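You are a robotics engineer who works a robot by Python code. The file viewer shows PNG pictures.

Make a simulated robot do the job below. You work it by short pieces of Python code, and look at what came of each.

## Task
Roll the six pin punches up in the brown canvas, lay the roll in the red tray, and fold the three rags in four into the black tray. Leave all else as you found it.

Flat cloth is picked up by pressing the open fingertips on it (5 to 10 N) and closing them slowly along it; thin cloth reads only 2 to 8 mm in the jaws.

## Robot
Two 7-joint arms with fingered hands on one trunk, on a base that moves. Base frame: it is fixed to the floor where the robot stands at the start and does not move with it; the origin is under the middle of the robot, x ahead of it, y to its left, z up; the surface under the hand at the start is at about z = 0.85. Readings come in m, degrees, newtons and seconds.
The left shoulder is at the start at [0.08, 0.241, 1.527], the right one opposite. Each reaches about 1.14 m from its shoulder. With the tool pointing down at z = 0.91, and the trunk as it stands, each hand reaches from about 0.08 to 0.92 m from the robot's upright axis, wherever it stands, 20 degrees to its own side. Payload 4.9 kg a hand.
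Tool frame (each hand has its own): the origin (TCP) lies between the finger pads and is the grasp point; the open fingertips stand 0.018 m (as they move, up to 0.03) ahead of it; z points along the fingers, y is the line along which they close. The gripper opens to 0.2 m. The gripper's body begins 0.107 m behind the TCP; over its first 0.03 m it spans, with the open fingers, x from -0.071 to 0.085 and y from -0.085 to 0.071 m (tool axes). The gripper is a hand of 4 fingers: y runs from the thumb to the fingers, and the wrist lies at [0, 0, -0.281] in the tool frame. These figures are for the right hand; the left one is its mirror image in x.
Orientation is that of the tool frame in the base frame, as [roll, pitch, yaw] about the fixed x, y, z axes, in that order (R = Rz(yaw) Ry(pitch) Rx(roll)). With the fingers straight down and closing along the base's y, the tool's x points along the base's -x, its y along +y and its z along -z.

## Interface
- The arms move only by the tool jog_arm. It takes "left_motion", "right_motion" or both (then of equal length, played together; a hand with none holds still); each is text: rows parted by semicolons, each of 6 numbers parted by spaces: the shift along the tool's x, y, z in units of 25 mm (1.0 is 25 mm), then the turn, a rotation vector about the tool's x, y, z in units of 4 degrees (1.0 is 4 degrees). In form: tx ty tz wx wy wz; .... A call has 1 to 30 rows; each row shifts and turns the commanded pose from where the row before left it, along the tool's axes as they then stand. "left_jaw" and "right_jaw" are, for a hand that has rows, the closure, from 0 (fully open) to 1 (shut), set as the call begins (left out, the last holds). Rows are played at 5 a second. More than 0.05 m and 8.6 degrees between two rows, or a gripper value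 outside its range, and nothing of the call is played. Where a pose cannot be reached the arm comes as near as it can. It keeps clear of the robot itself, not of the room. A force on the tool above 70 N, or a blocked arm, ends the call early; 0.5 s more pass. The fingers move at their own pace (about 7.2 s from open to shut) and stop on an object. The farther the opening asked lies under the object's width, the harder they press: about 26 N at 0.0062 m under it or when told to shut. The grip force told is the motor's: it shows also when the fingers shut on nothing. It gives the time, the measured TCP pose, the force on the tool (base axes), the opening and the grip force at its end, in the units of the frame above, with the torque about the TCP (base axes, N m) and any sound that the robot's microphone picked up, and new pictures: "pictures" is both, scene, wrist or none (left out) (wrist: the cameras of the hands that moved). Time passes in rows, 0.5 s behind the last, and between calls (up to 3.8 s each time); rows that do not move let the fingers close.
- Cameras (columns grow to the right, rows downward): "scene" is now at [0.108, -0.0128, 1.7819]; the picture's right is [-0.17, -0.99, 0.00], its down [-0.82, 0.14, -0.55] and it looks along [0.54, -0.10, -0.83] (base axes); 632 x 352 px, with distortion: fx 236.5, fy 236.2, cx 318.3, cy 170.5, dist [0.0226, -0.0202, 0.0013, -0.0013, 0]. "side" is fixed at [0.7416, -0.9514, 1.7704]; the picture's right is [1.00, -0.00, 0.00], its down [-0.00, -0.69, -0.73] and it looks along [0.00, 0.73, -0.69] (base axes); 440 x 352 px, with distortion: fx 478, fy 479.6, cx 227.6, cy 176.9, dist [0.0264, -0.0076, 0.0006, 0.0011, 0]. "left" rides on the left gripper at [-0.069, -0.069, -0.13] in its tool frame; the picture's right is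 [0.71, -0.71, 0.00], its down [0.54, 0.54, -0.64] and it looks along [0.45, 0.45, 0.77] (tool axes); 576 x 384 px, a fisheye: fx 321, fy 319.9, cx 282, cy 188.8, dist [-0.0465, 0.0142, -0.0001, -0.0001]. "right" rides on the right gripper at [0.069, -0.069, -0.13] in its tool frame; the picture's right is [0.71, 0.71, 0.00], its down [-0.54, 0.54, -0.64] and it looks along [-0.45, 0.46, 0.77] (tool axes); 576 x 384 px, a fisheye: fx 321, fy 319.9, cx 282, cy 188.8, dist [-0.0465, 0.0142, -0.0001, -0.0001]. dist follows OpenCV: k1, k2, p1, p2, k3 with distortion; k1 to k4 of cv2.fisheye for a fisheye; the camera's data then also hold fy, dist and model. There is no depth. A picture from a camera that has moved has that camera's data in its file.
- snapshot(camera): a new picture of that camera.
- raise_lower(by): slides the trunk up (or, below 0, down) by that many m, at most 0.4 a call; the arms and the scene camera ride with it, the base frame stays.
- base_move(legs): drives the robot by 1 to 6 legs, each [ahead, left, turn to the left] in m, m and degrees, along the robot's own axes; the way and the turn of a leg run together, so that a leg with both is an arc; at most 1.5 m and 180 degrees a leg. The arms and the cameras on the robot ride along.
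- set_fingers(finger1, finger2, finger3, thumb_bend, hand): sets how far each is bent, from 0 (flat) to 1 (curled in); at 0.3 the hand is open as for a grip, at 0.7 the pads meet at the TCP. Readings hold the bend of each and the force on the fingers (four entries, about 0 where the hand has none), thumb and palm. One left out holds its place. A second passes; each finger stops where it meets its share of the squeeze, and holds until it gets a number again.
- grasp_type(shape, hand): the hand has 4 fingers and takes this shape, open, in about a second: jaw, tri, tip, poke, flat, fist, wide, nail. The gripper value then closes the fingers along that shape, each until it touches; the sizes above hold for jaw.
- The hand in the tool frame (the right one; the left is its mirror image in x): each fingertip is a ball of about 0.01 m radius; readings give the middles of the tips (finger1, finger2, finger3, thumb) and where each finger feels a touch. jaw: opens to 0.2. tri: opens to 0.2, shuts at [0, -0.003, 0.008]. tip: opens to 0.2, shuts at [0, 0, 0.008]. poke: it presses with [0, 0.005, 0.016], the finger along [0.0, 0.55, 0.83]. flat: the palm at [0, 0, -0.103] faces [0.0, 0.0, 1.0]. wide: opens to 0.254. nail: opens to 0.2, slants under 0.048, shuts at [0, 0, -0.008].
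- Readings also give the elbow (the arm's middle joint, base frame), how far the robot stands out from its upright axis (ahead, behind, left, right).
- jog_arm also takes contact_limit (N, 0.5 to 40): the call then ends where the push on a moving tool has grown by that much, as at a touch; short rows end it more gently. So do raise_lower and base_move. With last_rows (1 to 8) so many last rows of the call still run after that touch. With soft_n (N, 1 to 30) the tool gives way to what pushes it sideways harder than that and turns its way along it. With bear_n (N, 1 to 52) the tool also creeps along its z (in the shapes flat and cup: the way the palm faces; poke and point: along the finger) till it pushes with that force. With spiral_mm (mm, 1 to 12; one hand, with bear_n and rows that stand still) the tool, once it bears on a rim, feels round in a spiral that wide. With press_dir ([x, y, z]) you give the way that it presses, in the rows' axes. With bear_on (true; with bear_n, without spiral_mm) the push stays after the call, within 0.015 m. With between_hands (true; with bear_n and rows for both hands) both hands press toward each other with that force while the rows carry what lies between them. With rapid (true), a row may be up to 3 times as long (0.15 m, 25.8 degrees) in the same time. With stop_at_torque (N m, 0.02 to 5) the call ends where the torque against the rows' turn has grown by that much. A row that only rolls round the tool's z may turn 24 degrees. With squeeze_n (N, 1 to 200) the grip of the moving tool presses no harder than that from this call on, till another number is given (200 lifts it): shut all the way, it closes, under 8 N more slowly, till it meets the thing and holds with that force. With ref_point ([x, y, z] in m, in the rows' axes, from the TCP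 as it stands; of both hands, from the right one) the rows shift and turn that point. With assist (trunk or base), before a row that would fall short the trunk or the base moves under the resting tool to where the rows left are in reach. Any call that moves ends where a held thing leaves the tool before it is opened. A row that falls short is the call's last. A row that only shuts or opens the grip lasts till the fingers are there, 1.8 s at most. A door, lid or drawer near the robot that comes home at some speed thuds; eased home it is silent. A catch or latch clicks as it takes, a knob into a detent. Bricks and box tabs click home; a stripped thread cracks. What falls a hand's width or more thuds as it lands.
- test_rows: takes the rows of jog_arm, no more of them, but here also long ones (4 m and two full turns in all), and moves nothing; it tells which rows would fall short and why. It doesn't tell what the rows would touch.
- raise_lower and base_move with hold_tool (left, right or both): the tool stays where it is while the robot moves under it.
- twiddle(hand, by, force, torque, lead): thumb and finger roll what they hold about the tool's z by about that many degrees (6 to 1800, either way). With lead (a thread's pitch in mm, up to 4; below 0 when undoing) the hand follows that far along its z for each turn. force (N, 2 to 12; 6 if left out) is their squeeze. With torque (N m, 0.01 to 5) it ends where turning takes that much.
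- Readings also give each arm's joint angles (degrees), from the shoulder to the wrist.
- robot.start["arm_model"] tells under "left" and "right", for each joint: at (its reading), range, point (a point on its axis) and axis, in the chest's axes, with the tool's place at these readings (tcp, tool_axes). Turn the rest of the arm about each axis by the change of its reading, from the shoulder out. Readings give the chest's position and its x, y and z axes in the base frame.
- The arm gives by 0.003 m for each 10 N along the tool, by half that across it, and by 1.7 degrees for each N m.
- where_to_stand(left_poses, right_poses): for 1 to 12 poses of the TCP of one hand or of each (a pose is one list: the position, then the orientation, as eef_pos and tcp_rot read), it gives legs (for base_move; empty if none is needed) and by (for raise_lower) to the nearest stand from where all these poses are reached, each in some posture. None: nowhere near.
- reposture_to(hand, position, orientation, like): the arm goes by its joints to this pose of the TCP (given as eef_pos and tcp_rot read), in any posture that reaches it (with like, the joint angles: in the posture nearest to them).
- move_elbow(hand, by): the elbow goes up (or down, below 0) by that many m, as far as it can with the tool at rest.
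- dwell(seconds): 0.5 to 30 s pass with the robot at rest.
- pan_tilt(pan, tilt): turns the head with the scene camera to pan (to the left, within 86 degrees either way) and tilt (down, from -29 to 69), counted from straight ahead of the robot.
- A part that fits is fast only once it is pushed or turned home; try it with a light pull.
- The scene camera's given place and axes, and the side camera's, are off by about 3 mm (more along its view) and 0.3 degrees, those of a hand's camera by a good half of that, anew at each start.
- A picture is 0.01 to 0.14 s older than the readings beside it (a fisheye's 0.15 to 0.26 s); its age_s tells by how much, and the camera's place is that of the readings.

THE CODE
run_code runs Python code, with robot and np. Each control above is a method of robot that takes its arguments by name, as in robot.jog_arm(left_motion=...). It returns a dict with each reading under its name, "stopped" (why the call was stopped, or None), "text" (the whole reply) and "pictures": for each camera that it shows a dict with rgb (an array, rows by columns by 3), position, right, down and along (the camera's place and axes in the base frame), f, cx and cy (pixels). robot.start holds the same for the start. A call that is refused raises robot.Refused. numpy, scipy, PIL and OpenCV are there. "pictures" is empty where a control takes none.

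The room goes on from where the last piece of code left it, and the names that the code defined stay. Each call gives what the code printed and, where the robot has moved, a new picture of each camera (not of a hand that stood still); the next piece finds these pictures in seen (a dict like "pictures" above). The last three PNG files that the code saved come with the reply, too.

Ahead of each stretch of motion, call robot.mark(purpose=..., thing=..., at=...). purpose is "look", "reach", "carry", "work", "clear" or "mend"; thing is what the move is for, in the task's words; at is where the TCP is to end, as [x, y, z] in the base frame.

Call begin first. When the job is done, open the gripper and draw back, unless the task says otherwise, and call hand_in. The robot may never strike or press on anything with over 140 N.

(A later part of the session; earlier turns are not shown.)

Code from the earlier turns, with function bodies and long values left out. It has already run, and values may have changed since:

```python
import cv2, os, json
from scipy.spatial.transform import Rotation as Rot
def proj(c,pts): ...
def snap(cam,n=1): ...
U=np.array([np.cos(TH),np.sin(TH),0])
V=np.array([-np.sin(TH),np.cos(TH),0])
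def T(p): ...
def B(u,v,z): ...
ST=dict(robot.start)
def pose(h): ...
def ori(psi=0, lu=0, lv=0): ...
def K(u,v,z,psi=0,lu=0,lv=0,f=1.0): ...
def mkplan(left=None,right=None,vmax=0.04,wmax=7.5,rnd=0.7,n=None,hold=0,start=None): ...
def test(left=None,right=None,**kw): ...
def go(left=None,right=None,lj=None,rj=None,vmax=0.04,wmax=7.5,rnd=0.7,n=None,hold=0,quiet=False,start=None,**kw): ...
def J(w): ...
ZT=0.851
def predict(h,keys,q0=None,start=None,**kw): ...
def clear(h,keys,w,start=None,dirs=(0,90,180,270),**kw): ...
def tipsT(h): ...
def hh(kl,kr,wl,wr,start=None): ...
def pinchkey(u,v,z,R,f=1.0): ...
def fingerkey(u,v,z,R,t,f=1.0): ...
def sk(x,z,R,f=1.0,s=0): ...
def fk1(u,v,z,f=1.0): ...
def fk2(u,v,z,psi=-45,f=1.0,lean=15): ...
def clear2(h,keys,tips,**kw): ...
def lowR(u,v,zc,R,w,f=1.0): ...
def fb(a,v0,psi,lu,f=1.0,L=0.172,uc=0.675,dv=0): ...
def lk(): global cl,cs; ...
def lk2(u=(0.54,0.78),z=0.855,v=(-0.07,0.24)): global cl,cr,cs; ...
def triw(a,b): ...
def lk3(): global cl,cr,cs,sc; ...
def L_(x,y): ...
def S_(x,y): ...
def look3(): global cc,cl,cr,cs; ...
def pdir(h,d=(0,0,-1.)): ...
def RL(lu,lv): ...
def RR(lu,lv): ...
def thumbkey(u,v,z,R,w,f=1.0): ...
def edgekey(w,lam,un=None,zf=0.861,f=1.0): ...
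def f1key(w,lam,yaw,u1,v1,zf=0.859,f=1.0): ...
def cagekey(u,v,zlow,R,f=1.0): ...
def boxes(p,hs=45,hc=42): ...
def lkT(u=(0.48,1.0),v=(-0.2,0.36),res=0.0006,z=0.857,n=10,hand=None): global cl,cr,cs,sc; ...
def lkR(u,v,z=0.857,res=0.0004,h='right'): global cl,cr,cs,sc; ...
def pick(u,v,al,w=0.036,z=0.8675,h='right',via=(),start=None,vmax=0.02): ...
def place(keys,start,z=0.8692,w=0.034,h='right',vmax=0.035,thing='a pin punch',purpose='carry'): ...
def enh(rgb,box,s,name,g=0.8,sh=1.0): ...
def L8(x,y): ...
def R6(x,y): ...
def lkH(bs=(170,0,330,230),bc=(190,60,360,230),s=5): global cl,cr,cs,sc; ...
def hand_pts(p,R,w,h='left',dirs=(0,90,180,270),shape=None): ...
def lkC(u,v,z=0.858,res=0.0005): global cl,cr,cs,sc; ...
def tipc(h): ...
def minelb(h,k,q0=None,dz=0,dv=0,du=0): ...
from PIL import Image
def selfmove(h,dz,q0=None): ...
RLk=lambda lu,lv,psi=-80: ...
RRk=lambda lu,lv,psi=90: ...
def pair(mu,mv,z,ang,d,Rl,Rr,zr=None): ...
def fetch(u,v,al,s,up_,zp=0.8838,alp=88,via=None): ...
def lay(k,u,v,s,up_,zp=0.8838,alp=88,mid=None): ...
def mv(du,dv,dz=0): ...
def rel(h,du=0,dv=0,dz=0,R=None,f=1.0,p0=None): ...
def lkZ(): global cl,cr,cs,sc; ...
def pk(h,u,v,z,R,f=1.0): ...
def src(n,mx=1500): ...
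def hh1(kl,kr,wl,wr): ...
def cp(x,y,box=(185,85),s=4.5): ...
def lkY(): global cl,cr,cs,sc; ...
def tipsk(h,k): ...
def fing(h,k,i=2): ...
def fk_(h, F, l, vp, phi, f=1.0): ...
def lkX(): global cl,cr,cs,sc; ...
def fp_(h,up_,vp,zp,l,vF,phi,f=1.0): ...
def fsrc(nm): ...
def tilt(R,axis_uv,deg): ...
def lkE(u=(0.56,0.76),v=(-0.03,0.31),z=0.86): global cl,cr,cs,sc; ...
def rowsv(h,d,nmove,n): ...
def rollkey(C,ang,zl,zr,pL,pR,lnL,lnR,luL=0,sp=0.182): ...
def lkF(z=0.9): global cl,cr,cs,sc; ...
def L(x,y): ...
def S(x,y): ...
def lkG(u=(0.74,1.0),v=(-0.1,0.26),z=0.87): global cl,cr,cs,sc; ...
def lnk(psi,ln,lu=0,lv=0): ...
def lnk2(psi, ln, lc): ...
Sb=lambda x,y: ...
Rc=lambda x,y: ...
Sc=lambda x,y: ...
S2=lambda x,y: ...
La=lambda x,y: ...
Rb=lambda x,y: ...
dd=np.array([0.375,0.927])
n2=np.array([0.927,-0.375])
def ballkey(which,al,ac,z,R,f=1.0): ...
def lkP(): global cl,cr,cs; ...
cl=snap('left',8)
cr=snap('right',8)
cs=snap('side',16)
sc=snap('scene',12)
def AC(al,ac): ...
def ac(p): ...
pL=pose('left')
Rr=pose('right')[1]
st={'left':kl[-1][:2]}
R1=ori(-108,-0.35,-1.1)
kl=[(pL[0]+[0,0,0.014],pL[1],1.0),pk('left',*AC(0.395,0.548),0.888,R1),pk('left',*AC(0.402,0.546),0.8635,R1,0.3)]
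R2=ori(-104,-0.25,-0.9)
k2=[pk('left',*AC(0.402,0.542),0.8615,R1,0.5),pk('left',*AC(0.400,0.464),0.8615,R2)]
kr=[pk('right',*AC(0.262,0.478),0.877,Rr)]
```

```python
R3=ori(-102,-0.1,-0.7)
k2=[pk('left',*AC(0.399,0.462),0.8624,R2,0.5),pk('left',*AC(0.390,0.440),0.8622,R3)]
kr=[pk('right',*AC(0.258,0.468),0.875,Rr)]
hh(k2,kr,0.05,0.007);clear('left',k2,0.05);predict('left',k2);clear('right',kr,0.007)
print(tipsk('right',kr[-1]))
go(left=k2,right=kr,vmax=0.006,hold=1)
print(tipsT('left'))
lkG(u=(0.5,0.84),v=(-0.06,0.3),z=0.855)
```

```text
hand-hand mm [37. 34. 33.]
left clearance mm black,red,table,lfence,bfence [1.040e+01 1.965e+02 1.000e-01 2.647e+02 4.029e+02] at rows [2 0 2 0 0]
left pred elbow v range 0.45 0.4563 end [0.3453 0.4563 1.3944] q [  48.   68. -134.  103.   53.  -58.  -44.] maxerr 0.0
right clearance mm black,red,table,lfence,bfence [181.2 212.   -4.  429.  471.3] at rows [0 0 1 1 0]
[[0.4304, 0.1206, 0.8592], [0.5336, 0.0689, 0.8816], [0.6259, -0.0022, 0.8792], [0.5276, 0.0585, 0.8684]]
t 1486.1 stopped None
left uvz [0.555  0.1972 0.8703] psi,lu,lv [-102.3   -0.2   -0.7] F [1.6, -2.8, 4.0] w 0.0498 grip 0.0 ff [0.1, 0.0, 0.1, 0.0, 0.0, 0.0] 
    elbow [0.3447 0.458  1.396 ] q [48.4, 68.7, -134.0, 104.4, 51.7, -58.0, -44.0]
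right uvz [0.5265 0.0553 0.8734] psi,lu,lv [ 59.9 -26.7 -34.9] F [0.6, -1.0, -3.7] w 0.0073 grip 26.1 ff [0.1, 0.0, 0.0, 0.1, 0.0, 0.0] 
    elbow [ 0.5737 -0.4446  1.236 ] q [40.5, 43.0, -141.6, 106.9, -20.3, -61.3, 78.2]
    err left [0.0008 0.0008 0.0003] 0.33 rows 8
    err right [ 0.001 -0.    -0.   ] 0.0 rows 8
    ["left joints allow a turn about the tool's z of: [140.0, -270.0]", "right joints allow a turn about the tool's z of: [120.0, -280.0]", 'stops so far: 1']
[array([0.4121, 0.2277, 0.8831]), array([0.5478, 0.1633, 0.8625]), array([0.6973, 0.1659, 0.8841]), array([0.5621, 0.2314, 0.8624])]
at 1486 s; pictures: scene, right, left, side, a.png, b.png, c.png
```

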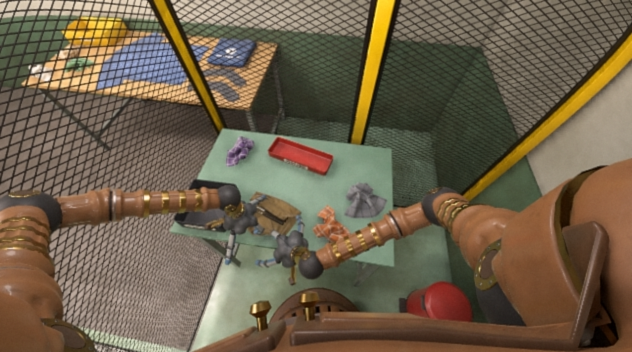

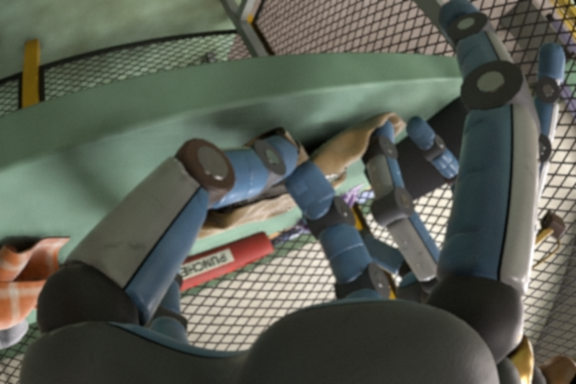

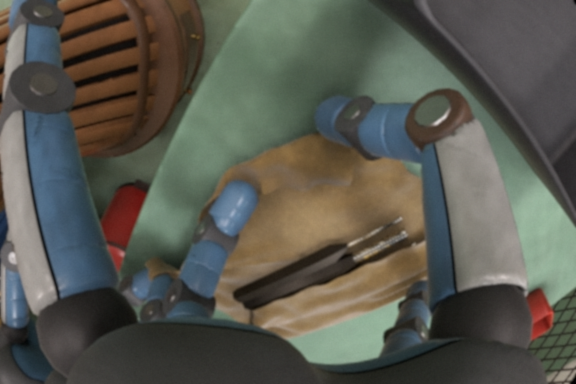

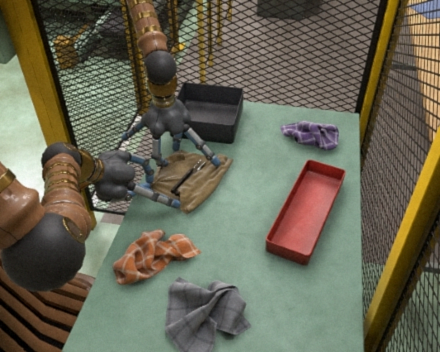

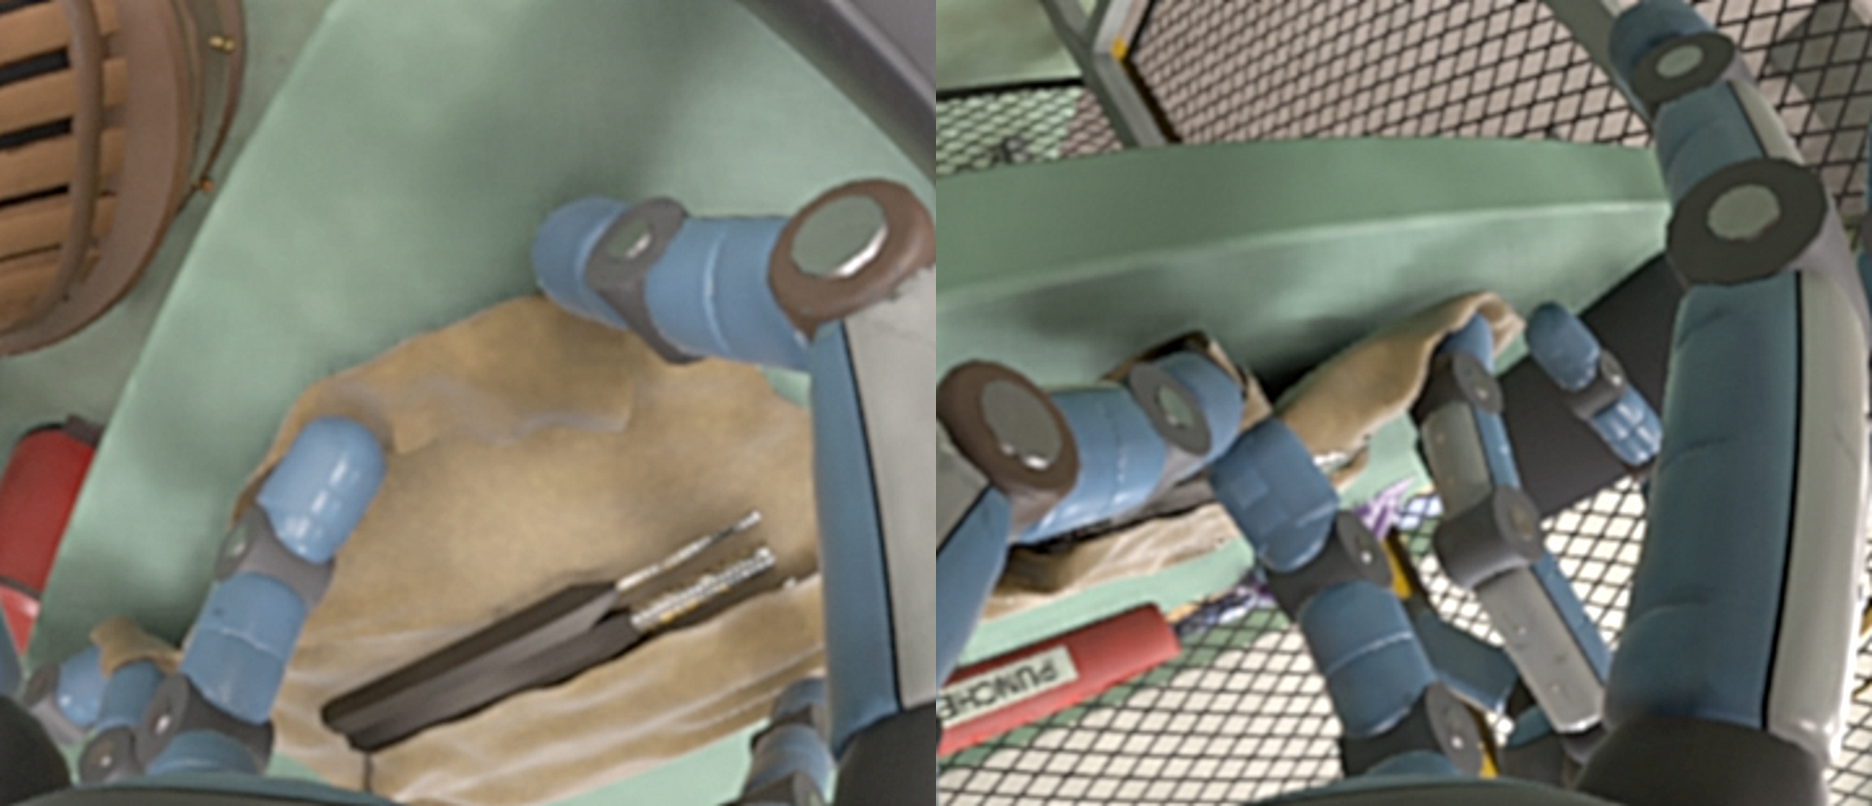

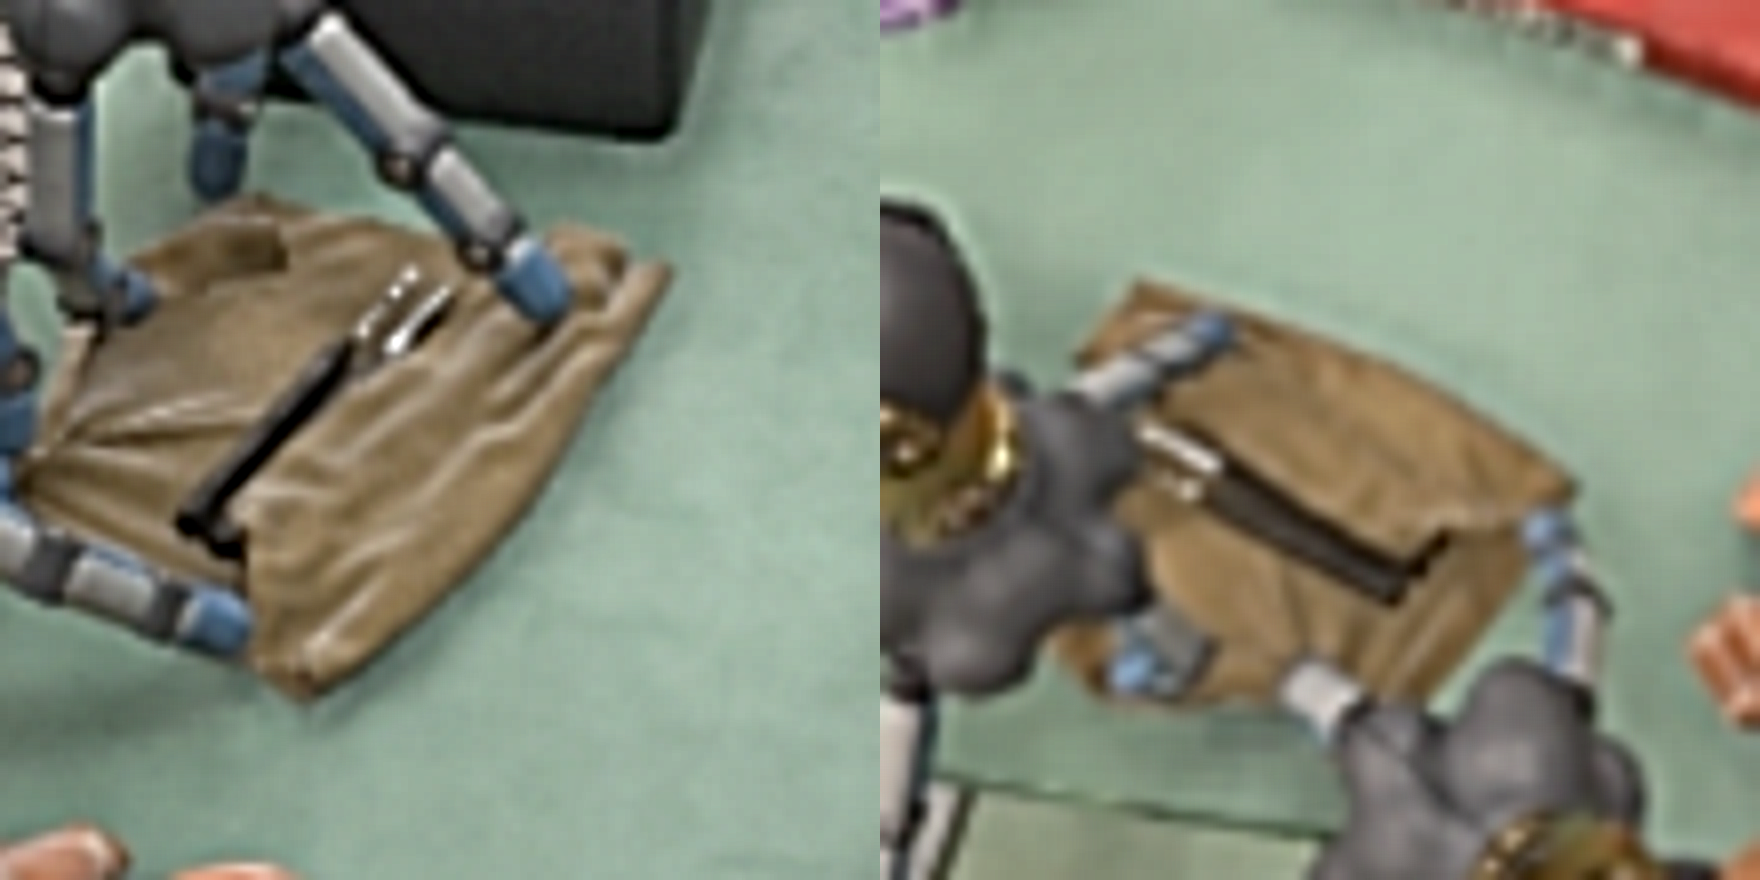

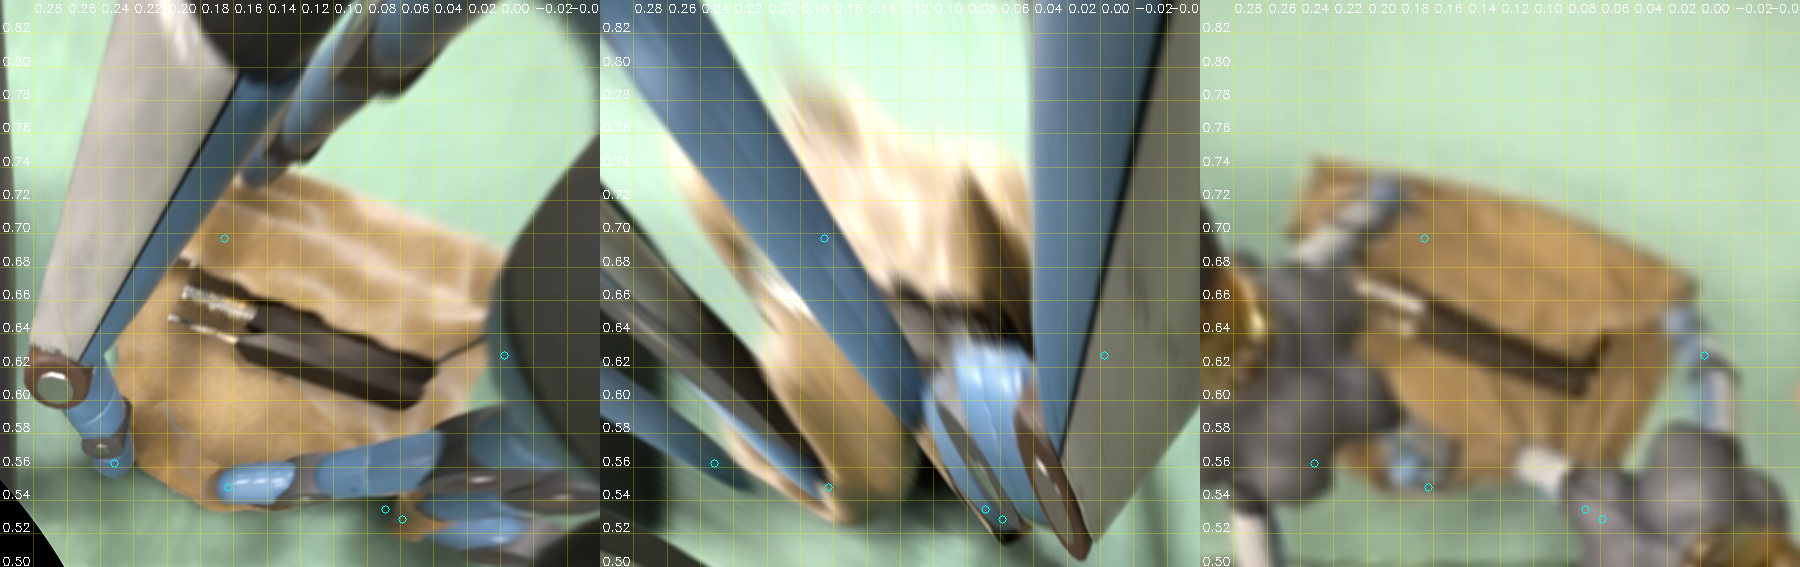

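```python
def orthAC(c,al=(0.2,0.5),acr=(0.42,0.66),z=0.859,res=0.0003,gain=1.3,marks=()):
    A=np.arange(al[1],al[0],-res);C=np.arange(acr[1],acr[0],-res)
    AA,CC=np.meshgrid(A,C);uu=AA*dd[0]+CC*n2[0];vv=AA*dd[1]+CC*n2[1]
    P=B(0,0,0)[None,None]+uu[...,None]*U+vv[...,None]*V+np.array([0,0,z])
    xy=np.asarray(proj(c,P.reshape(-1,3)))[:,:2].reshape(len(C),len(A),2).astype(np.float32)
    im=cv2.remap(np.asarray(c['rgb']).astype(np.uint8),xy[...,0],xy[...,1],cv2.INTER_CUBIC)
    im=np.clip(im*gain,0,255).astype(np.uint8).copy()
    ov=im.copy()
    for a in np.arange(np.ceil(al[0]/0.02)*0.02,al[1],0.02):
        x=int((al[1]-a)/res);cv2.line(ov,(x,0),(x,len(C)),(255,255,0),1);cv2.putText(im,'%.2f'%a,(x+2,14),0,0.45,(0,0,255),1)
    for a in np.arange(np.ceil(acr[0]/0.02)*0.02,acr[1],0.02):
        y=int((acr[1]-a)/res);cv2.line(ov,(0,y),(len(A),y),(255,255,0),1);cv2.putText(im,'%.2f'%a,(2,y-2),0,0.45,(0,0,255),1)
    im=(0.75*im+0.25*ov).astype(np.uint8)
    for m in marks:
        a,b=ac(m);cv2.circle(im,(int((al[1]-a)/res),int((acr[1]-b)/res)),5,(0,255,255),1)
    return im
print(B(0,0,0),np.asarray(proj(cl,np.array([B(0.6,0.1,0.86),B(0.6,0.12,0.86)]))))
Image.fromarray(np.hstack([orthAC(cl,z=0.859),orthAC(cs,z=0.863)])).save('a.png')
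def two(h,pn,pf,psi,roll=0,near='thumb',f=1.0):
    # pose so that near/far tip centres (al,ac,z) are as given; returns key and opening
    a=B(*AC(pn[0],pn[1]),pn[2]);b=B(*AC(pf[0],pf[1]),pf[2]);d=b-a;L=np.linalg.norm(d);y=d/L*(1 if near=='thumb' else -1)
    z=np.array([0,0,-1.]);z=z-y*(z@y);z/=np.linalg.norm(z);x=np.cross(y,z)
    R=Rot.from_matrix(np.c_[x,y,z])*Rot.from_euler('y',roll,degrees=True)
    return ((a+b)/2-R.apply([0,0,0.008]),R,f),L-0.02
k0,w0=two('left',(0.34,0.513,0.863),(0.34,0.579,0.8755),0)
k1,w1=two('left',(0.34,0.513,0.865),(0.34,0.538,0.8755),0)
print(w0,w1)
for ps,lu,lv,zz,acr in [(60,-26.7,-34.9,0.875,0.468),(60,-35,-45,0.89,0.472),(30,-30,-45,0.89,0.472),(90,-30,-45,0.89,0.472),(120,-30,-45,0.89,0.472),(0,-30,-45,0.9,0.475),(60,-50,-35,0.89,0.472)]:
    kr_=pk('right',*AC(0.258,acr),zz,ori(ps,lu,lv))
    st={'left':k0[:2],'right':kr_[:2]}
    print(ps,lu,lv);hh([k0],[kr_],w0,0.007,start=st);hh([k1],[kr_],0.013,0.007,start={'left':k1[:2],'right':kr_[:2]});print(tipsk('right',kr_))
```

```text
[0. 0. 0.] [[263.02248864 276.25418602]
 [276.89711728 263.20001181]]
0.047171791877245614 0.007114963581019259
60 -26.7 -34.9
hand-hand mm [-5. -5.]
hand-hand mm [3. 3.]
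[[0.4304, 0.1205, 0.8591], [0.5336, 0.0689, 0.8816], [0.6259, -0.0021, 0.8792], [0.5276, 0.0585, 0.8684]]
60 -35 -45
hand-hand mm [4. 4.]
hand-hand mm [5. 5.]
[[0.4368, 0.1224, 0.8702], [0.5362, 0.0661, 0.8977], [0.6287, -0.0048, 0.8962], [0.5323, 0.0582, 0.8823]]
30 -30 -45
hand-hand mm [2. 2.]
hand-hand mm [-16. -16.]
[[0.4598, 0.1439, 0.926], [0.5401, 0.0632, 0.8967], [0.599, -0.0213, 0.8422], [0.5285, 0.0611, 0.8833]]
90 -30 -45
hand-hand mm [6. 6.]
hand-hand mm [8. 8.]
[[0.4347, 0.0793, 0.8326], [0.5326, 0.068, 0.8965], [0.6372, 0.035, 0.9361], [0.5359, 0.0563, 0.8835]]
120 -30 -45
hand-hand mm [-15. -15.]
hand-hand mm [-19. -19.]
[[0.4624, 0.0349, 0.8028], [0.5289, 0.0681, 0.8938], [0.6159, 0.0793, 0.9706], [0.5397, 0.0562, 0.8862]]
0 -30 -45
hand-hand mm [2. 2.]
hand-hand mm [-21. -21.]
[[0.5087, 0.1456, 0.9746], [0.5446, 0.0587, 0.9041], [0.5526, -0.0194, 0.818], [0.5296, 0.0634, 0.8959]]
60 -50 -35
hand-hand mm [10. 10.]
hand-hand mm [9. 9.]
[[0.454, 0.1305, 0.8409], [0.5351, 0.0669, 0.8974], [0.6135, -0.0144, 0.926], [0.5334, 0.0574, 0.8826]]
at 1486 s; pictures: a.png
```

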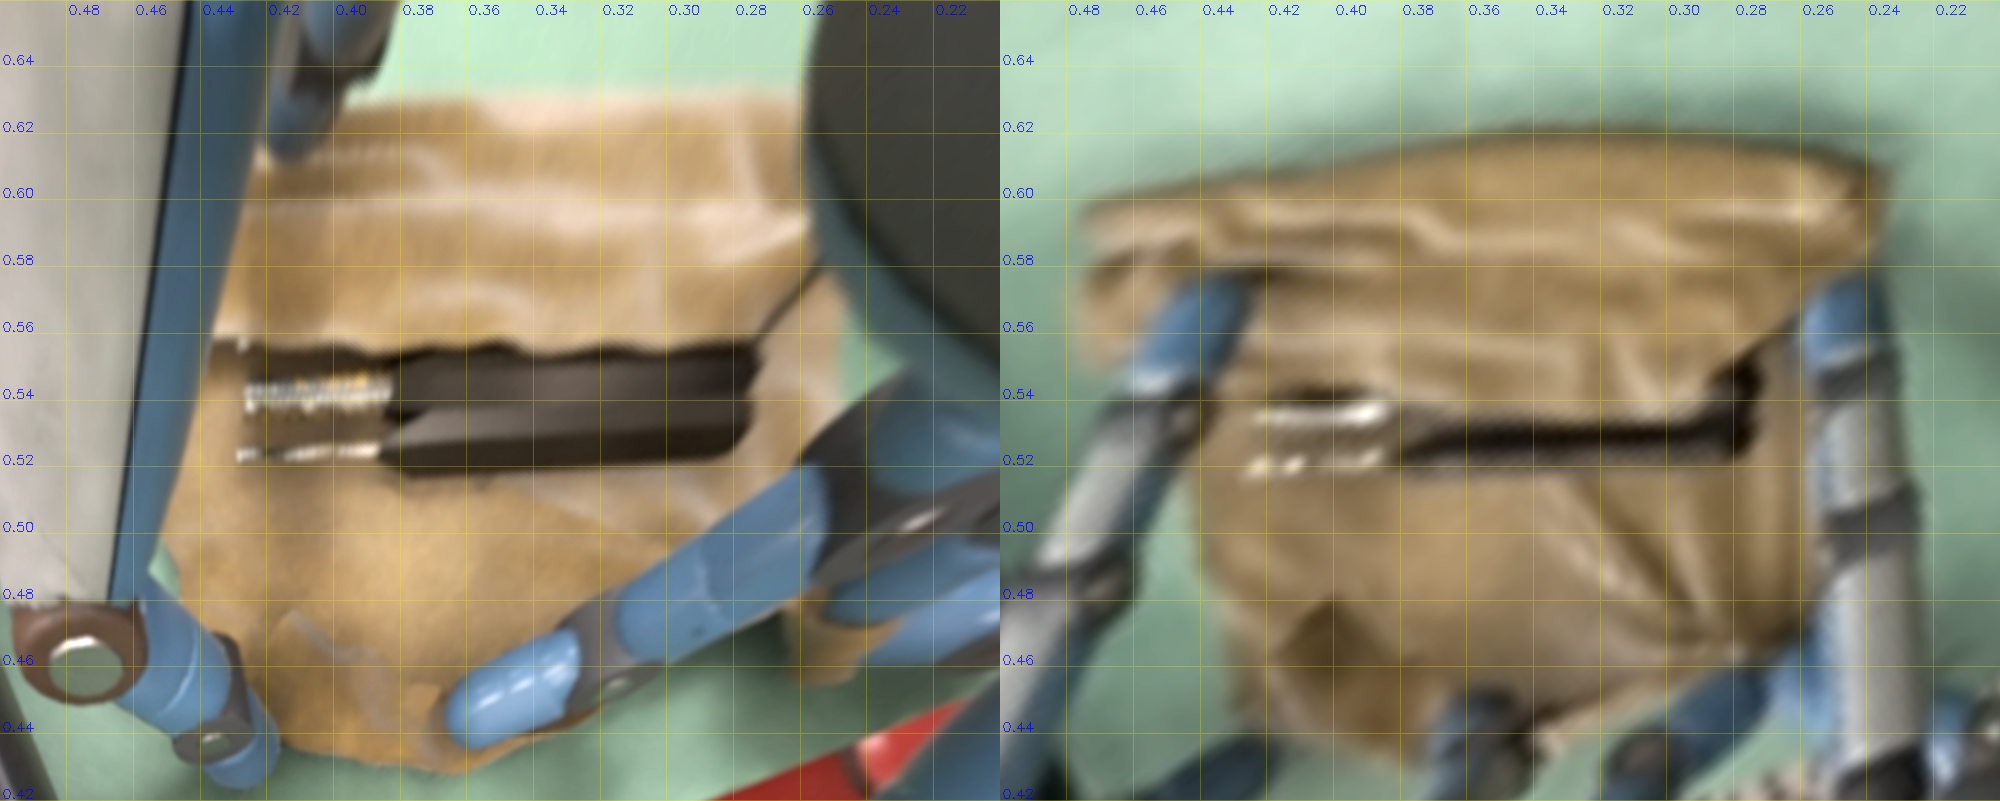

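```python
def hd(kL,wl,kR,wr):
    A=hand_pts(kL[0],kL[1],wl,'left');Bq=hand_pts(kR[0],kR[1],wr,'right')
    d=np.linalg.norm(A[0][:,None]-Bq[0][None],axis=2)-A[1][:,None]-Bq[1][None];return d.min()
def tab(k,w,h,skip_tip=True):
    P,r=hand_pts(k[0],k[1],w,h)
    du=np.maximum(0.4975-P[:,0],0);dz=P[:,2]-ZT
    d=np.where(dz>0,np.hypot(du,dz),np.where(du>0,du,dz))-r
    c=T(k[0]);far=np.linalg.norm(P-c,axis=1)>0.045
    return d[far].min()
res=[]
for dal in(-0.012,0,0.012):
  for roll in(0,-7,7):
    k0,w0=two('left',(0.342-dal/2,0.511,0.863),(0.342+dal/2,0.583,0.878),0,roll)
    k1,w1=two('left',(0.342-dal/2,0.511,0.866),(0.342-dal/6,0.537,0.878),0,roll)
    tl=min(tab(k0,w0,'left'),tab(k1,0.013,'left'))
    for ps in(45,60,75,90):
      for lu in(-20,-35,-50):
        for lv in(-35,-45,-55):
          for zz,acr in((0.88,0.47),(0.897,0.477)):
            kr_=pk('right',*AC(0.256,acr),zz,ori(ps,lu,lv));tr=tab(kr_,0.007,'right')
            if tr<0.006: continue
            res.append((min(hd(k0,w0,kr_,0.007),hd(k1,0.013,kr_,0.007)),tl,tr,dal,roll,ps,lu,lv,zz))
res.sort(reverse=True)
for r_ in res[:25]: print(np.round(r_,3))
```

```text
[ 1.40e-02  7.00e-03  1.20e-02  0.00e+00 -7.00e+00  7.50e+01 -5.00e+01
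 -3.50e+01  8.97e-01]
[ 1.10e-02  7.00e-03  1.10e-02  0.00e+00 -7.00e+00  9.00e+01 -5.00e+01
 -4.50e+01  8.97e-01]
[ 1.1e-02  5.0e-03  6.0e-03 -1.2e-02 -7.0e+00  9.0e+01 -5.0e+01 -3.5e+01
  8.8e-01]
[ 1.0e-02  5.0e-03  1.0e-02 -1.2e-02 -7.0e+00  9.0e+01 -3.5e+01 -3.5e+01
  8.8e-01]
[ 8.00e-03  7.00e-03  1.60e-02  0.00e+00 -7.00e+00  9.00e+01 -3.50e+01
 -4.50e+01  8.97e-01]
[ 7.00e-03  7.00e-03  1.20e-02  0.00e+00  0.00e+00  7.50e+01 -5.00e+01
 -3.50e+01  8.97e-01]
[ 6.00e-03  5.00e-03  1.10e-02  1.20e-02 -7.00e+00  9.00e+01 -5.00e+01
 -4.50e+01  8.97e-01]
[ 5.00e-03  5.00e-03  1.10e-02 -1.20e-02 -7.00e+00  9.00e+01 -5.00e+01
 -4.50e+01  8.97e-01]
[ 5.00e-03  7.00e-03  2.10e-02  0.00e+00 -7.00e+00  7.50e+01 -3.50e+01
 -3.50e+01  8.97e-01]
[ 5.0e-03  5.0e-03  1.2e-02 -1.2e-02 -7.0e+00  9.0e+01 -2.0e+01 -3.5e+01
  8.8e-01]
[ 5.00e-03  7.00e-03  2.20e-02  0.00e+00 -7.00e+00  9.00e+01 -5.00e+01
 -3.50e+01  8.97e-01]
[ 4.00e-03  7.00e-03  1.10e-02  0.00e+00  0.00e+00  9.00e+01 -5.00e+01
 -4.50e+01  8.97e-01]
[ 4.00e-03  7.00e-03  8.00e-03  0.00e+00  0.00e+00  7.50e+01 -3.50e+01
 -4.50e+01  8.97e-01]
[ 3.00e-03  7.00e-03  8.00e-03  0.00e+00 -7.00e+00  7.50e+01 -3.50e+01
 -4.50e+01  8.97e-01]
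[ 3.00e-03  5.00e-03  2.20e-02  1.20e-02 -7.00e+00  9.00e+01 -5.00e+01
 -3.50e+01  8.97e-01]
[ 3.00e-03  5.00e-03  1.20e-02  1.20e-02 -7.00e+00  7.50e+01 -5.00e+01
 -3.50e+01  8.97e-01]
[ 3.00e-03  7.00e-03  2.20e-02  0.00e+00  0.00e+00  9.00e+01 -5.00e+01
 -3.50e+01  8.97e-01]
[ 2.0e-03  7.0e-03  6.0e-03  0.0e+00  0.0e+00  9.0e+01 -5.0e+01 -3.5e+01
  8.8e-01]
[ 2.00e-03  7.00e-03  1.90e-02  0.00e+00 -7.00e+00  9.00e+01 -2.00e+01
 -4.50e+01  8.97e-01]
[ 2.0e-03  7.0e-03  9.0e-03  0.0e+00 -7.0e+00  7.5e+01 -2.0e+01 -3.5e+01
  8.8e-01]
[ 2.0e-03  7.0e-03  9.0e-03  0.0e+00  0.0e+00  7.5e+01 -2.0e+01 -3.5e+01
  8.8e-01]
[ 2.0e-03  7.0e-03  6.0e-03 -1.2e-02  0.0e+00  9.0e+01 -5.0e+01 -3.5e+01
  8.8e-01]
[ 2.00e-03  5.00e-03  1.60e-02  1.20e-02 -7.00e+00  9.00e+01 -3.50e+01
 -4.50e+01  8.97e-01]
[ 2.00e-03  5.00e-03  1.20e-02 -1.20e-02 -7.00e+00  7.50e+01 -5.00e+01
 -3.50e+01  8.97e-01]
[ 1.00e-03  5.00e-03  2.10e-02  1.20e-02 -7.00e+00  7.50e+01 -3.50e+01
 -3.50e+01  8.97e-01]
at 1486 s; pictures: none, as the robot has not moved
```

```python
np.set_printoptions(suppress=True)
from scipy.optimize import minimize
def cfg(x):
    dal,roll,ps,lu,lv,th,al=x
    k0,w0=two('left',(al-dal/2,0.511,0.863),(al+dal/2,0.583,0.878),0,roll)
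    k1,w1=two('left',(al-dal/2,0.511,0.866),(al-dal/6,0.537,0.878),0,roll)
    t=np.radians(th);kr_=pk('right',*AC(0.256,0.528-0.062*np.cos(t)),0.856+0.062*np.sin(t),ori(ps,lu,lv))
    return k0,w0,k1,w1,kr_
def cost(x):
    k0,w0,k1,w1,kr_=cfg(x)
    c=min(hd(k0,w0,kr_,0.007),hd(k1,0.01,kr_,0.007))
    tr=tab(kr_,0.007,'right');P,r=hand_pts(k0[0],k0[1],w0,'left');sp=min(t[2] for t in np.array(tipsk('left',k0))[[0,2]])
    pen=max(0,0.008-tr)*3+max(0,0.868-sp)*3+max(0,abs(x[0])-0.012)+max(0,x[5]-50)*0.001+max(0,x[6]-0.348)*3+max(0,np.hypot(x[3],x[4])-66)*0.001
    return -c+pen
best=None
for x0 in([0,-7,75,-50,-35,40,0.345],[0,-7,90,-45,-45,40,0.345],[0,-7,60,-50,-35,30,0.345]):
    sc_=np.array([0.01,3,15,10,10,10,0.005]);r_=minimize(lambda y:cost(np.array(x0)+y*sc_),np.zeros(7),method='Nelder-Mead',options=dict(maxfev=500,initial_simplex=np.r_[np.zeros((1,7)),np.eye(7)]))
    x=np.array(x0)+r_.x*sc_;print(np.round(x,3),round(r_.fun,4))
    if best is None or r_.fun<best[0]: best=(r_.fun,x)
k0,w0,k1,w1,kr_=cfg(best[1]);print(tipsk('right',kr_),tipsk('left',k0));test(right=[kr_])
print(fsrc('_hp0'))
```

```text
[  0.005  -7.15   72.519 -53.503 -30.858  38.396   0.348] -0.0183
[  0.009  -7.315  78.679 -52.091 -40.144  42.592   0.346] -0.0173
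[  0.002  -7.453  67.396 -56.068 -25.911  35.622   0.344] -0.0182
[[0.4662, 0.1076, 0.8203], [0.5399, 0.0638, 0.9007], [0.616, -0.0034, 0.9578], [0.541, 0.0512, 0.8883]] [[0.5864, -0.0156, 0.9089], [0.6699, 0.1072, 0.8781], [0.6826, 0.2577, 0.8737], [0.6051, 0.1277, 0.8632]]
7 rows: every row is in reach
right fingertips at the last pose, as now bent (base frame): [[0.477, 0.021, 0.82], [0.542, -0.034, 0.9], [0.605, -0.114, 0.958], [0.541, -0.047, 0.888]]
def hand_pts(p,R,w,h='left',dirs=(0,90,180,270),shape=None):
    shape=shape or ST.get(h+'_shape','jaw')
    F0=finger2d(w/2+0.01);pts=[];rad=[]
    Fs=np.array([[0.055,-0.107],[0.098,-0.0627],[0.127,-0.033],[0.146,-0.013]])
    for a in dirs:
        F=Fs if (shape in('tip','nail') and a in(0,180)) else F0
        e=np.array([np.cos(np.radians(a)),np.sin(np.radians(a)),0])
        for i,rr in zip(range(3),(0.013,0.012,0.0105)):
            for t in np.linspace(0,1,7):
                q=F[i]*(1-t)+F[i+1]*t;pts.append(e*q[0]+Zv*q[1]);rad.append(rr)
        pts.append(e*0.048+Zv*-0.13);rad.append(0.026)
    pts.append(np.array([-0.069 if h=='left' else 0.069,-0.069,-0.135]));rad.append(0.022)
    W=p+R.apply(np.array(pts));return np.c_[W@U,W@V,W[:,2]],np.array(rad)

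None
at 1486 s; pictures: scene, side
```

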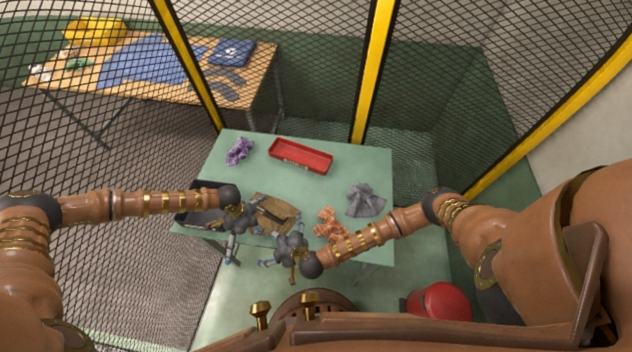

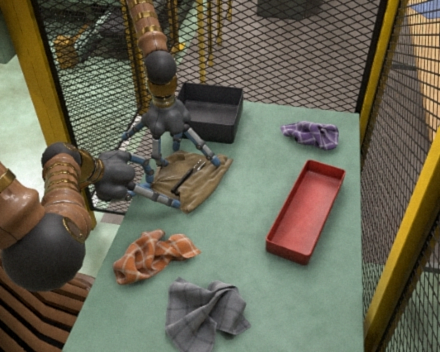

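```python
def cfg(x):
    dal,roll,ps,lu,lv,th,al=x
    k0,w0=two('left',(al-dal/2,0.511,0.863),(al+dal/2,0.586,0.878),0,roll,near='f')
    k1,w1=two('left',(al-dal/2,0.511,0.866),(al-dal/6,0.543,0.878),0,roll,near='f')
    t=np.radians(th);kr_=pk('right',*AC(0.256,0.528-0.062*np.cos(t)),0.856+0.062*np.sin(t),ori(ps,lu,lv))
    return k0,w0,k1,w1,kr_
def cost(x):
    k0,w0,k1,w1,kr_=cfg(x)
    c=min(hd(k0,w0,kr_,0.007),hd(k1,0.014,kr_,0.007))
    tr=tab(kr_,0.007,'right');sp=min(t[2] for t in np.array(tipsk('left',k0))[[0,2]])
    pen=max(0,0.012-tr)*3+max(0,0.870-sp)*3+max(0,abs(x[0])-0.006)+max(0,x[5]-45)*0.001+max(0,x[6]-0.344)*3+max(0,np.hypot(x[3],x[4])-60)*0.001
    return -c+pen
best=None
for x0 in([0,7,75,-50,-35,40,0.344],[0,7,60,-35,-40,30,0.344]):
    sc_=np.array([0.01,3,15,10,10,10,0.005]);r_=minimize(lambda y:cost(np.array(x0)+y*sc_),np.zeros(7),method='Nelder-Mead',options=dict(maxfev=500,initial_simplex=np.r_[np.zeros((1,7)),np.eye(7)]))
    x=np.array(x0)+r_.x*sc_;print(np.round(x,3),round(r_.fun,4))
    if best is None or r_.fun<best[0]: best=(r_.fun,x)
k0,w0,k1,w1,kr_=cfg(best[1]);print(w0,w1,tipsk('right',kr_),tipsk('left',k0))
pL=pose('left')
kl=[(pL[0]+[0,0,0.03],pL[1],1.0),K(0.63,0.17,0.96,-125,-3,0),K(0.66,0.16,0.965,-185,-8,6),(k0[0]+[0,0,0.03]+B(0.008,0.02,0),k0[1],1.0),(k0[0]+[0,0,0.014],k0[1],0.6)]
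hh(kl,[kr_],0.055,0.007);clear('left',kl+[k0,k1],0.055);predict('left',kl+[k0,k1]);test(left=kl+[k0,k1],right=[kr_])
pl=mkplan(right=[kr_])['right'][1];print([round(tab(k,0.007,'right'),3) for k in pl])
```

```text
[  0.003   6.113  70.139 -55.686 -22.328  42.627   0.343] -0.0226
[ -0.006   3.695  63.159 -57.92  -15.52   32.075   0.344] -0.0244
0.05671855471734755 0.01423379008445481 [[0.4744, 0.1167, 0.8095], [0.5376, 0.0658, 0.8946], [0.5981, -0.0105, 0.9585], [0.5359, 0.0522, 0.8833]] [[0.7009, 0.246, 0.8818], [0.6068, 0.1284, 0.8643], [0.5675, -0.0128, 0.9007], [0.6682, 0.0981, 0.877]]
hand-hand mm [32. 31. 38. 51. 61. 65. 67. 69. 73. 76. 63. 52. 39. 15. -1. 11. 14. 15.]
left clearance mm black,red,table,lfence,bfence [  1.2 170.3  -2.6 246.9 376. ] at rows [14  4 19 11  4]
left pred elbow v range 0.3992 0.4631 end [0.3911 0.4458 1.4292] q [  41.   74. -141.  105.   33.  -33. -124.] maxerr 0.0
20 rows: every row is in reach
left fingertips at the last pose, as now bent (base frame): [[0.712, 0.133, 0.88], [0.603, 0.031, 0.857], [0.536, -0.1, 0.896], [0.656, -0.008, 0.881]]
right fingertips at the last pose, as now bent (base frame): [[0.487, 0.029, 0.809], [0.54, -0.031, 0.894], [0.586, -0.118, 0.959], [0.536, -0.045, 0.883]]
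[np.float64(0.0), np.float64(0.002), np.float64(0.005), np.float64(0.007), np.float64(0.009), np.float64(0.011), np.float64(0.012)]
at 1486 s; pictures: scene, side
```

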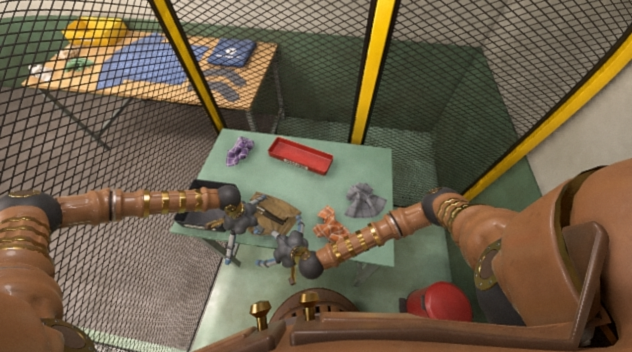

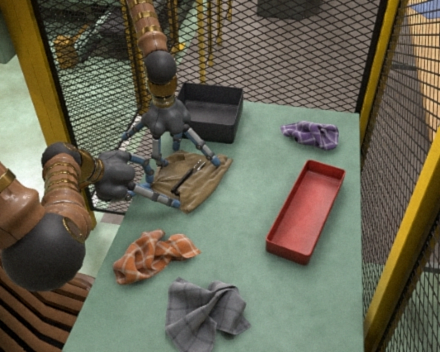

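```python
def rotz(k,a,d=(0,0,0),f=1.0): return (k[0]+B(d[0],d[1],d[2]),Rot.from_euler('z',a,degrees=True)*k[1],f)
for a,dv,du in[(25,0,0.012),(18,0.003,0.012),(18,0,0.02),(12,0.005,0.02)]:
    kl=[(pL[0]+[0,0,0.03],pL[1],1.0),K(0.63,0.17,0.96,-125,-3,0),rotz(k0,a+8,(du+0.008,0.012,0.075)),rotz(k0,a,(du,dv,0.022),0.7),rotz(k0,0,(0,0,0.012),0.6)]
    print(a,dv,du);hh(kl,None,0.057,0.007,start={'right':kr_[:2]});clear('left',kl,0.057)
```

```text
25 0 0.012
hand-hand mm [26. 31. 45. 59. 69. 69. 67. 65. 65. 64. 55. 37. 21. 11.  4.  0.  2.  8.
 14. 17.]
left clearance mm black,red,table,lfence,bfence [ 10.5 169.5  13.2 265.4 376.1] at rows [0 4 0 0 4]
18 0.003 0.012
hand-hand mm [26. 31. 45. 60. 69. 69. 67. 66. 65. 65. 51. 35. 17.  4.  0.  1.  7. 14.
 17.]
left clearance mm black,red,table,lfence,bfence [ 10.6 169.8  13.4 265.4 376.5] at rows [0 4 0 0 4]
18 0 0.02
hand-hand mm [26. 31. 45. 60. 69. 70. 69. 68. 69. 69. 57. 42. 25. 11.  3.  1.  6. 14.
 17.]
left clearance mm black,red,table,lfence,bfence [ 10.7 169.3  13.4 265.4 376. ] at rows [0 4 0 0 4]
12 0.005 0.02
hand-hand mm [26. 31. 44. 58. 69. 70. 69. 68. 68. 69. 60. 46. 31. 14.  3.  1.  6. 14.
 17.]
left clearance mm black,red,table,lfence,bfence [ 10.5 169.6  13.  265.4 375.9] at rows [0 4 0 0 4]
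at 1486 s; pictures: none, as the robot has not moved
```

```python
def cost(x):
    k0,w0,k1,w1,kr_=cfg(x)
    c=min(hd(k0,w0,kr_,0.007),hd(k1,0.014,kr_,0.007),hd(rotz(k0,0,(0,0,0.015)),w0,kr_,0.007),hd(rotz(k0,8,(0.008,0.003,0.03)),w0,kr_,0.007),hd(rotz(k0,16,(0.016,0.005,0.045)),w0,kr_,0.007))
    tr=tab(kr_,0.007,'right');sp=min(t[2] for t in np.array(tipsk('left',k0))[[0,2]])
    pen=max(0,0.010-tr)*3+max(0,0.870-sp)*3+max(0,abs(x[0])-0.014)+max(0,x[5]-45)*0.001+max(0,x[6]-0.344)*3+max(0,np.hypot(x[3],x[4])-66)*0.001
    return -c+pen
out=[]
for x0 in([0,7,75,-50,-35,40,0.344],[0.01,7,40,-55,-25,30,0.344],[0.01,7,20,-55,-15,40,0.344],[0.01,7,50,-40,-45,40,0.344],[0.0,7,110,-55,-35,40,0.344]):
    sc_=np.array([0.01,3,15,10,10,10,0.005]);r_=minimize(lambda y:cost(np.array(x0)+y*sc_),np.zeros(7),method='Nelder-Mead',options=dict(maxfev=400,initial_simplex=np.r_[np.zeros((1,7)),np.eye(7)]))
    x=np.array(x0)+r_.x*sc_;print(np.round(x,3),round(r_.fun,4),tipsk('right',cfg(x)[4]));out.append((r_.fun,x))
```

```text
[ -0.003   7.526  69.954 -51.29  -26.73   34.362   0.343] 0.0056 [[0.4616, 0.1096, 0.8198], [0.5381, 0.065, 0.897], [0.6147, -0.0038, 0.9516], [0.5379, 0.052, 0.8849]]
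[  0.002   7.954  35.406 -48.17  -17.528  34.567   0.344] -0.0082 [[0.4786, 0.1537, 0.8612], [0.5421, 0.062, 0.8983], [0.5912, -0.0431, 0.9086], [0.5342, 0.0549, 0.8841]]
[  0.014   6.15   14.977 -54.468  -5.925  37.762   0.344] -0.0131 [[0.5138, 0.1691, 0.8732], [0.5445, 0.0592, 0.9015], [0.5588, -0.0565, 0.9014], [0.5356, 0.0562, 0.8864]]
[  0.003   8.396  50.051 -43.467 -33.719  42.503   0.344] -0.0036 [[0.4604, 0.1339, 0.8715], [0.5457, 0.0604, 0.9054], [0.6216, -0.0278, 0.9111], [0.5405, 0.0525, 0.8904]]
[ -0.002   5.454  99.776 -46.964 -32.968  42.815   0.344] 0.0086 [[0.4713, 0.0582, 0.8068], [0.5402, 0.0638, 0.9019], [0.6211, 0.0418, 0.9829], [0.5464, 0.049, 0.8944]]
at 1486 s; pictures: none, as the robot has not moved
```

```python
k0,w0,k1,w1,kr_=cfg(out[2][1])
kl=[(pL[0]+[0,0,0.03],pL[1],1.0),K(0.63,0.17,0.96,-125,-3,0),rotz(k0,24,(0.022,0.012,0.075)),rotz(k0,8,(0.008,0.003,0.03),0.7),rotz(k0,0,(0,0,0.012),0.6)]
hh(kl,[kr_],0.057,0.007);clear('left',kl+[k0],0.057);test(left=kl+[k0],right=[kr_]);predict('right',[kr_]);predict('left',kl+[k0,k1])
pl=mkplan(right=[kr_])['right'][1];print([round(float(tab(k,0.007,'right')),3) for k in pl])
print(tipsk('left',k0),w0)
print({k:v for k,v in ST.items() if 'stands' in k or 'chest' in k})
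```

```text
hand-hand mm [32. 31. 36. 47. 55. 55. 52. 50. 49. 48. 47. 45. 44. 46. 47. 38. 35.]
left clearance mm black,red,table,lfence,bfence [ 10.5 169.3   1.6 265.4 375.7] at rows [ 0  4 16  0  4]
17 rows: every row is in reach
left fingertips at the last pose, as now bent (base frame): [[0.699, 0.136, 0.873], [0.614, 0.011, 0.86], [0.587, -0.132, 0.902], [0.678, -0.014, 0.874]]
right fingertips at the last pose, as now bent (base frame): [[0.535, 0.074, 0.872], [0.546, -0.039, 0.901], [0.539, -0.156, 0.901], [0.536, -0.041, 0.886]]
right pred elbow v range -0.4426 -0.3647 end [ 0.3883 -0.3647  1.1444] q [  43.   14. -129.   91.  -44.  -92.   91.] maxerr 0.0
left pred elbow v range 0.3969 0.463 end [0.4025 0.4391 1.4323] q [  39.   74. -142.  106.   27.  -35. -105.] maxerr 0.0
[-0.0, 0.001, 0.003, 0.005, 0.007, 0.006, 0.009, 0.01]
[[0.6653, 0.2581, 0.8756], [0.6038, 0.1199, 0.8644], [0.6021, -0.0251, 0.9068], [0.671, 0.1067, 0.8769]] 0.05775430788312365
{'stands out': [0.63, 0.3, 0.61, 0.48], 'chest position': [0.1284, -0.1798, 1.5847], 'chest axes': [[0.9909, 0.1347, -0.0036], [-0.1347, 0.9909, -0.0006], [0.0035, 0.0011, 1.0]]}
at 1486 s; pictures: scene, side
```

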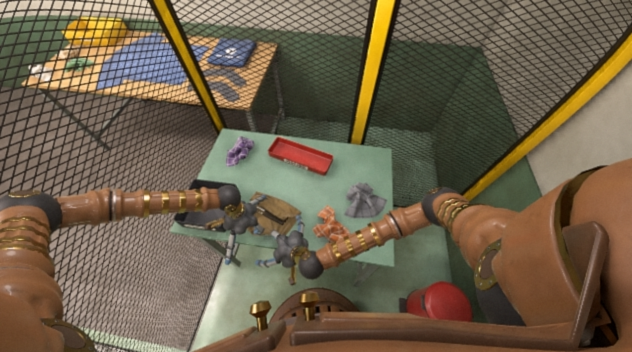

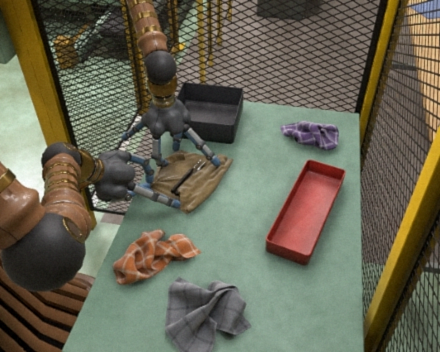

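```python
robot.mark(purpose='reach',thing='brown canvas: far flap over the pin punches',at=list(map(float,k0[0])))
go(left=kl,right=[kr_],lj=J(w0),vmax=0.03)
print([ac(t) for t in tipsT('left')],tipsT('left'))
def lkH(z=0.86,al=(0.2,0.5),acr=(0.42,0.66)):
    global cl,cr,cs,sc
    cl=snap('left',8);cr=snap('right',8);cs=snap('side',12);sc=snap('scene',14)
    Image.fromarray(np.hstack([enh(cl['rgb'],(110,20,470,330),2.6,None,0.7,1.2),enh(cr['rgb'],(110,20,470,330),2.6,None,0.8,1.2)])).save('a.png')
    pc=B(*AC(np.mean(al),np.mean(acr)),z);o=[]
    for c_,hw in((cs,55),(sc,45)):
        x,y=np.ravel(proj(c_,pc))[:2];x=int(x);y=int(y);im=enh(c_['rgb'],(x-hw,y-hw,x+hw,y+hw),800/(2*hw),None,0.85,1.2);o.append(np.array(Image.fromarray(im).resize((800,800))))
    Image.fromarray(np.hstack(o)).save('b.png')
    Image.fromarray(np.hstack([orthAC(c_,al,acr,z,0.00045,marks=tipsT('left')+tipsT('right')) for c_ in (cl,cr,cs)])).save('c.png')
lkH()
```

```text
t 1490.5 stopped None
left uvz [0.6351 0.1143 0.8876] psi,lu,lv [168.2  -9.3   7.9] F [-0.8, -1.8, -0.3] w 0.0574 grip 0.0 ff [0.0, 0.0, 0.0, 0.0, 0.0, 0.0] 
    elbow [0.419  0.4237 1.428 ] q [36.9, 73.0, -134.6, 102.0, 50.3, -42.6, -121.8]
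right uvz [0.5309 0.0551 0.8903] psi,lu,lv [ 15.4 -54.4  -5.8] F [-2.1, -0.2, -1.8] w 0.0073 grip 26.2 ff [0.0, 0.0, 0.0, 0.0, 0.0, 0.1] 
    elbow [ 0.3898 -0.3662  1.145 ] q [43.2, 13.6, -129.6, 91.5, -43.6, -92.1, 91.1]
    err left [-0.001  -0.     -0.0027] 0.54 rows 17
    err right [-0.0001 -0.0004 -0.0003] 0.51 rows 17
    ["left joints allow a turn about the tool's z of: [70.0, -360.0]", "right joints allow a turn about the tool's z of: [80.0, -330.0]", 'stops so far: 1']
[array([0.4882, 0.5182]), array([0.3368, 0.5103]), array([0.2021, 0.5675]), array([0.3508, 0.5854])] [array([0.6635, 0.2582, 0.8855]), array([0.5994, 0.1208, 0.8723]), array([ 0.6019, -0.0255,  0.9155]), array([0.6743, 0.1057, 0.8866])]
at 1491 s; pictures: scene, right, left, side, a.png, b.png
```

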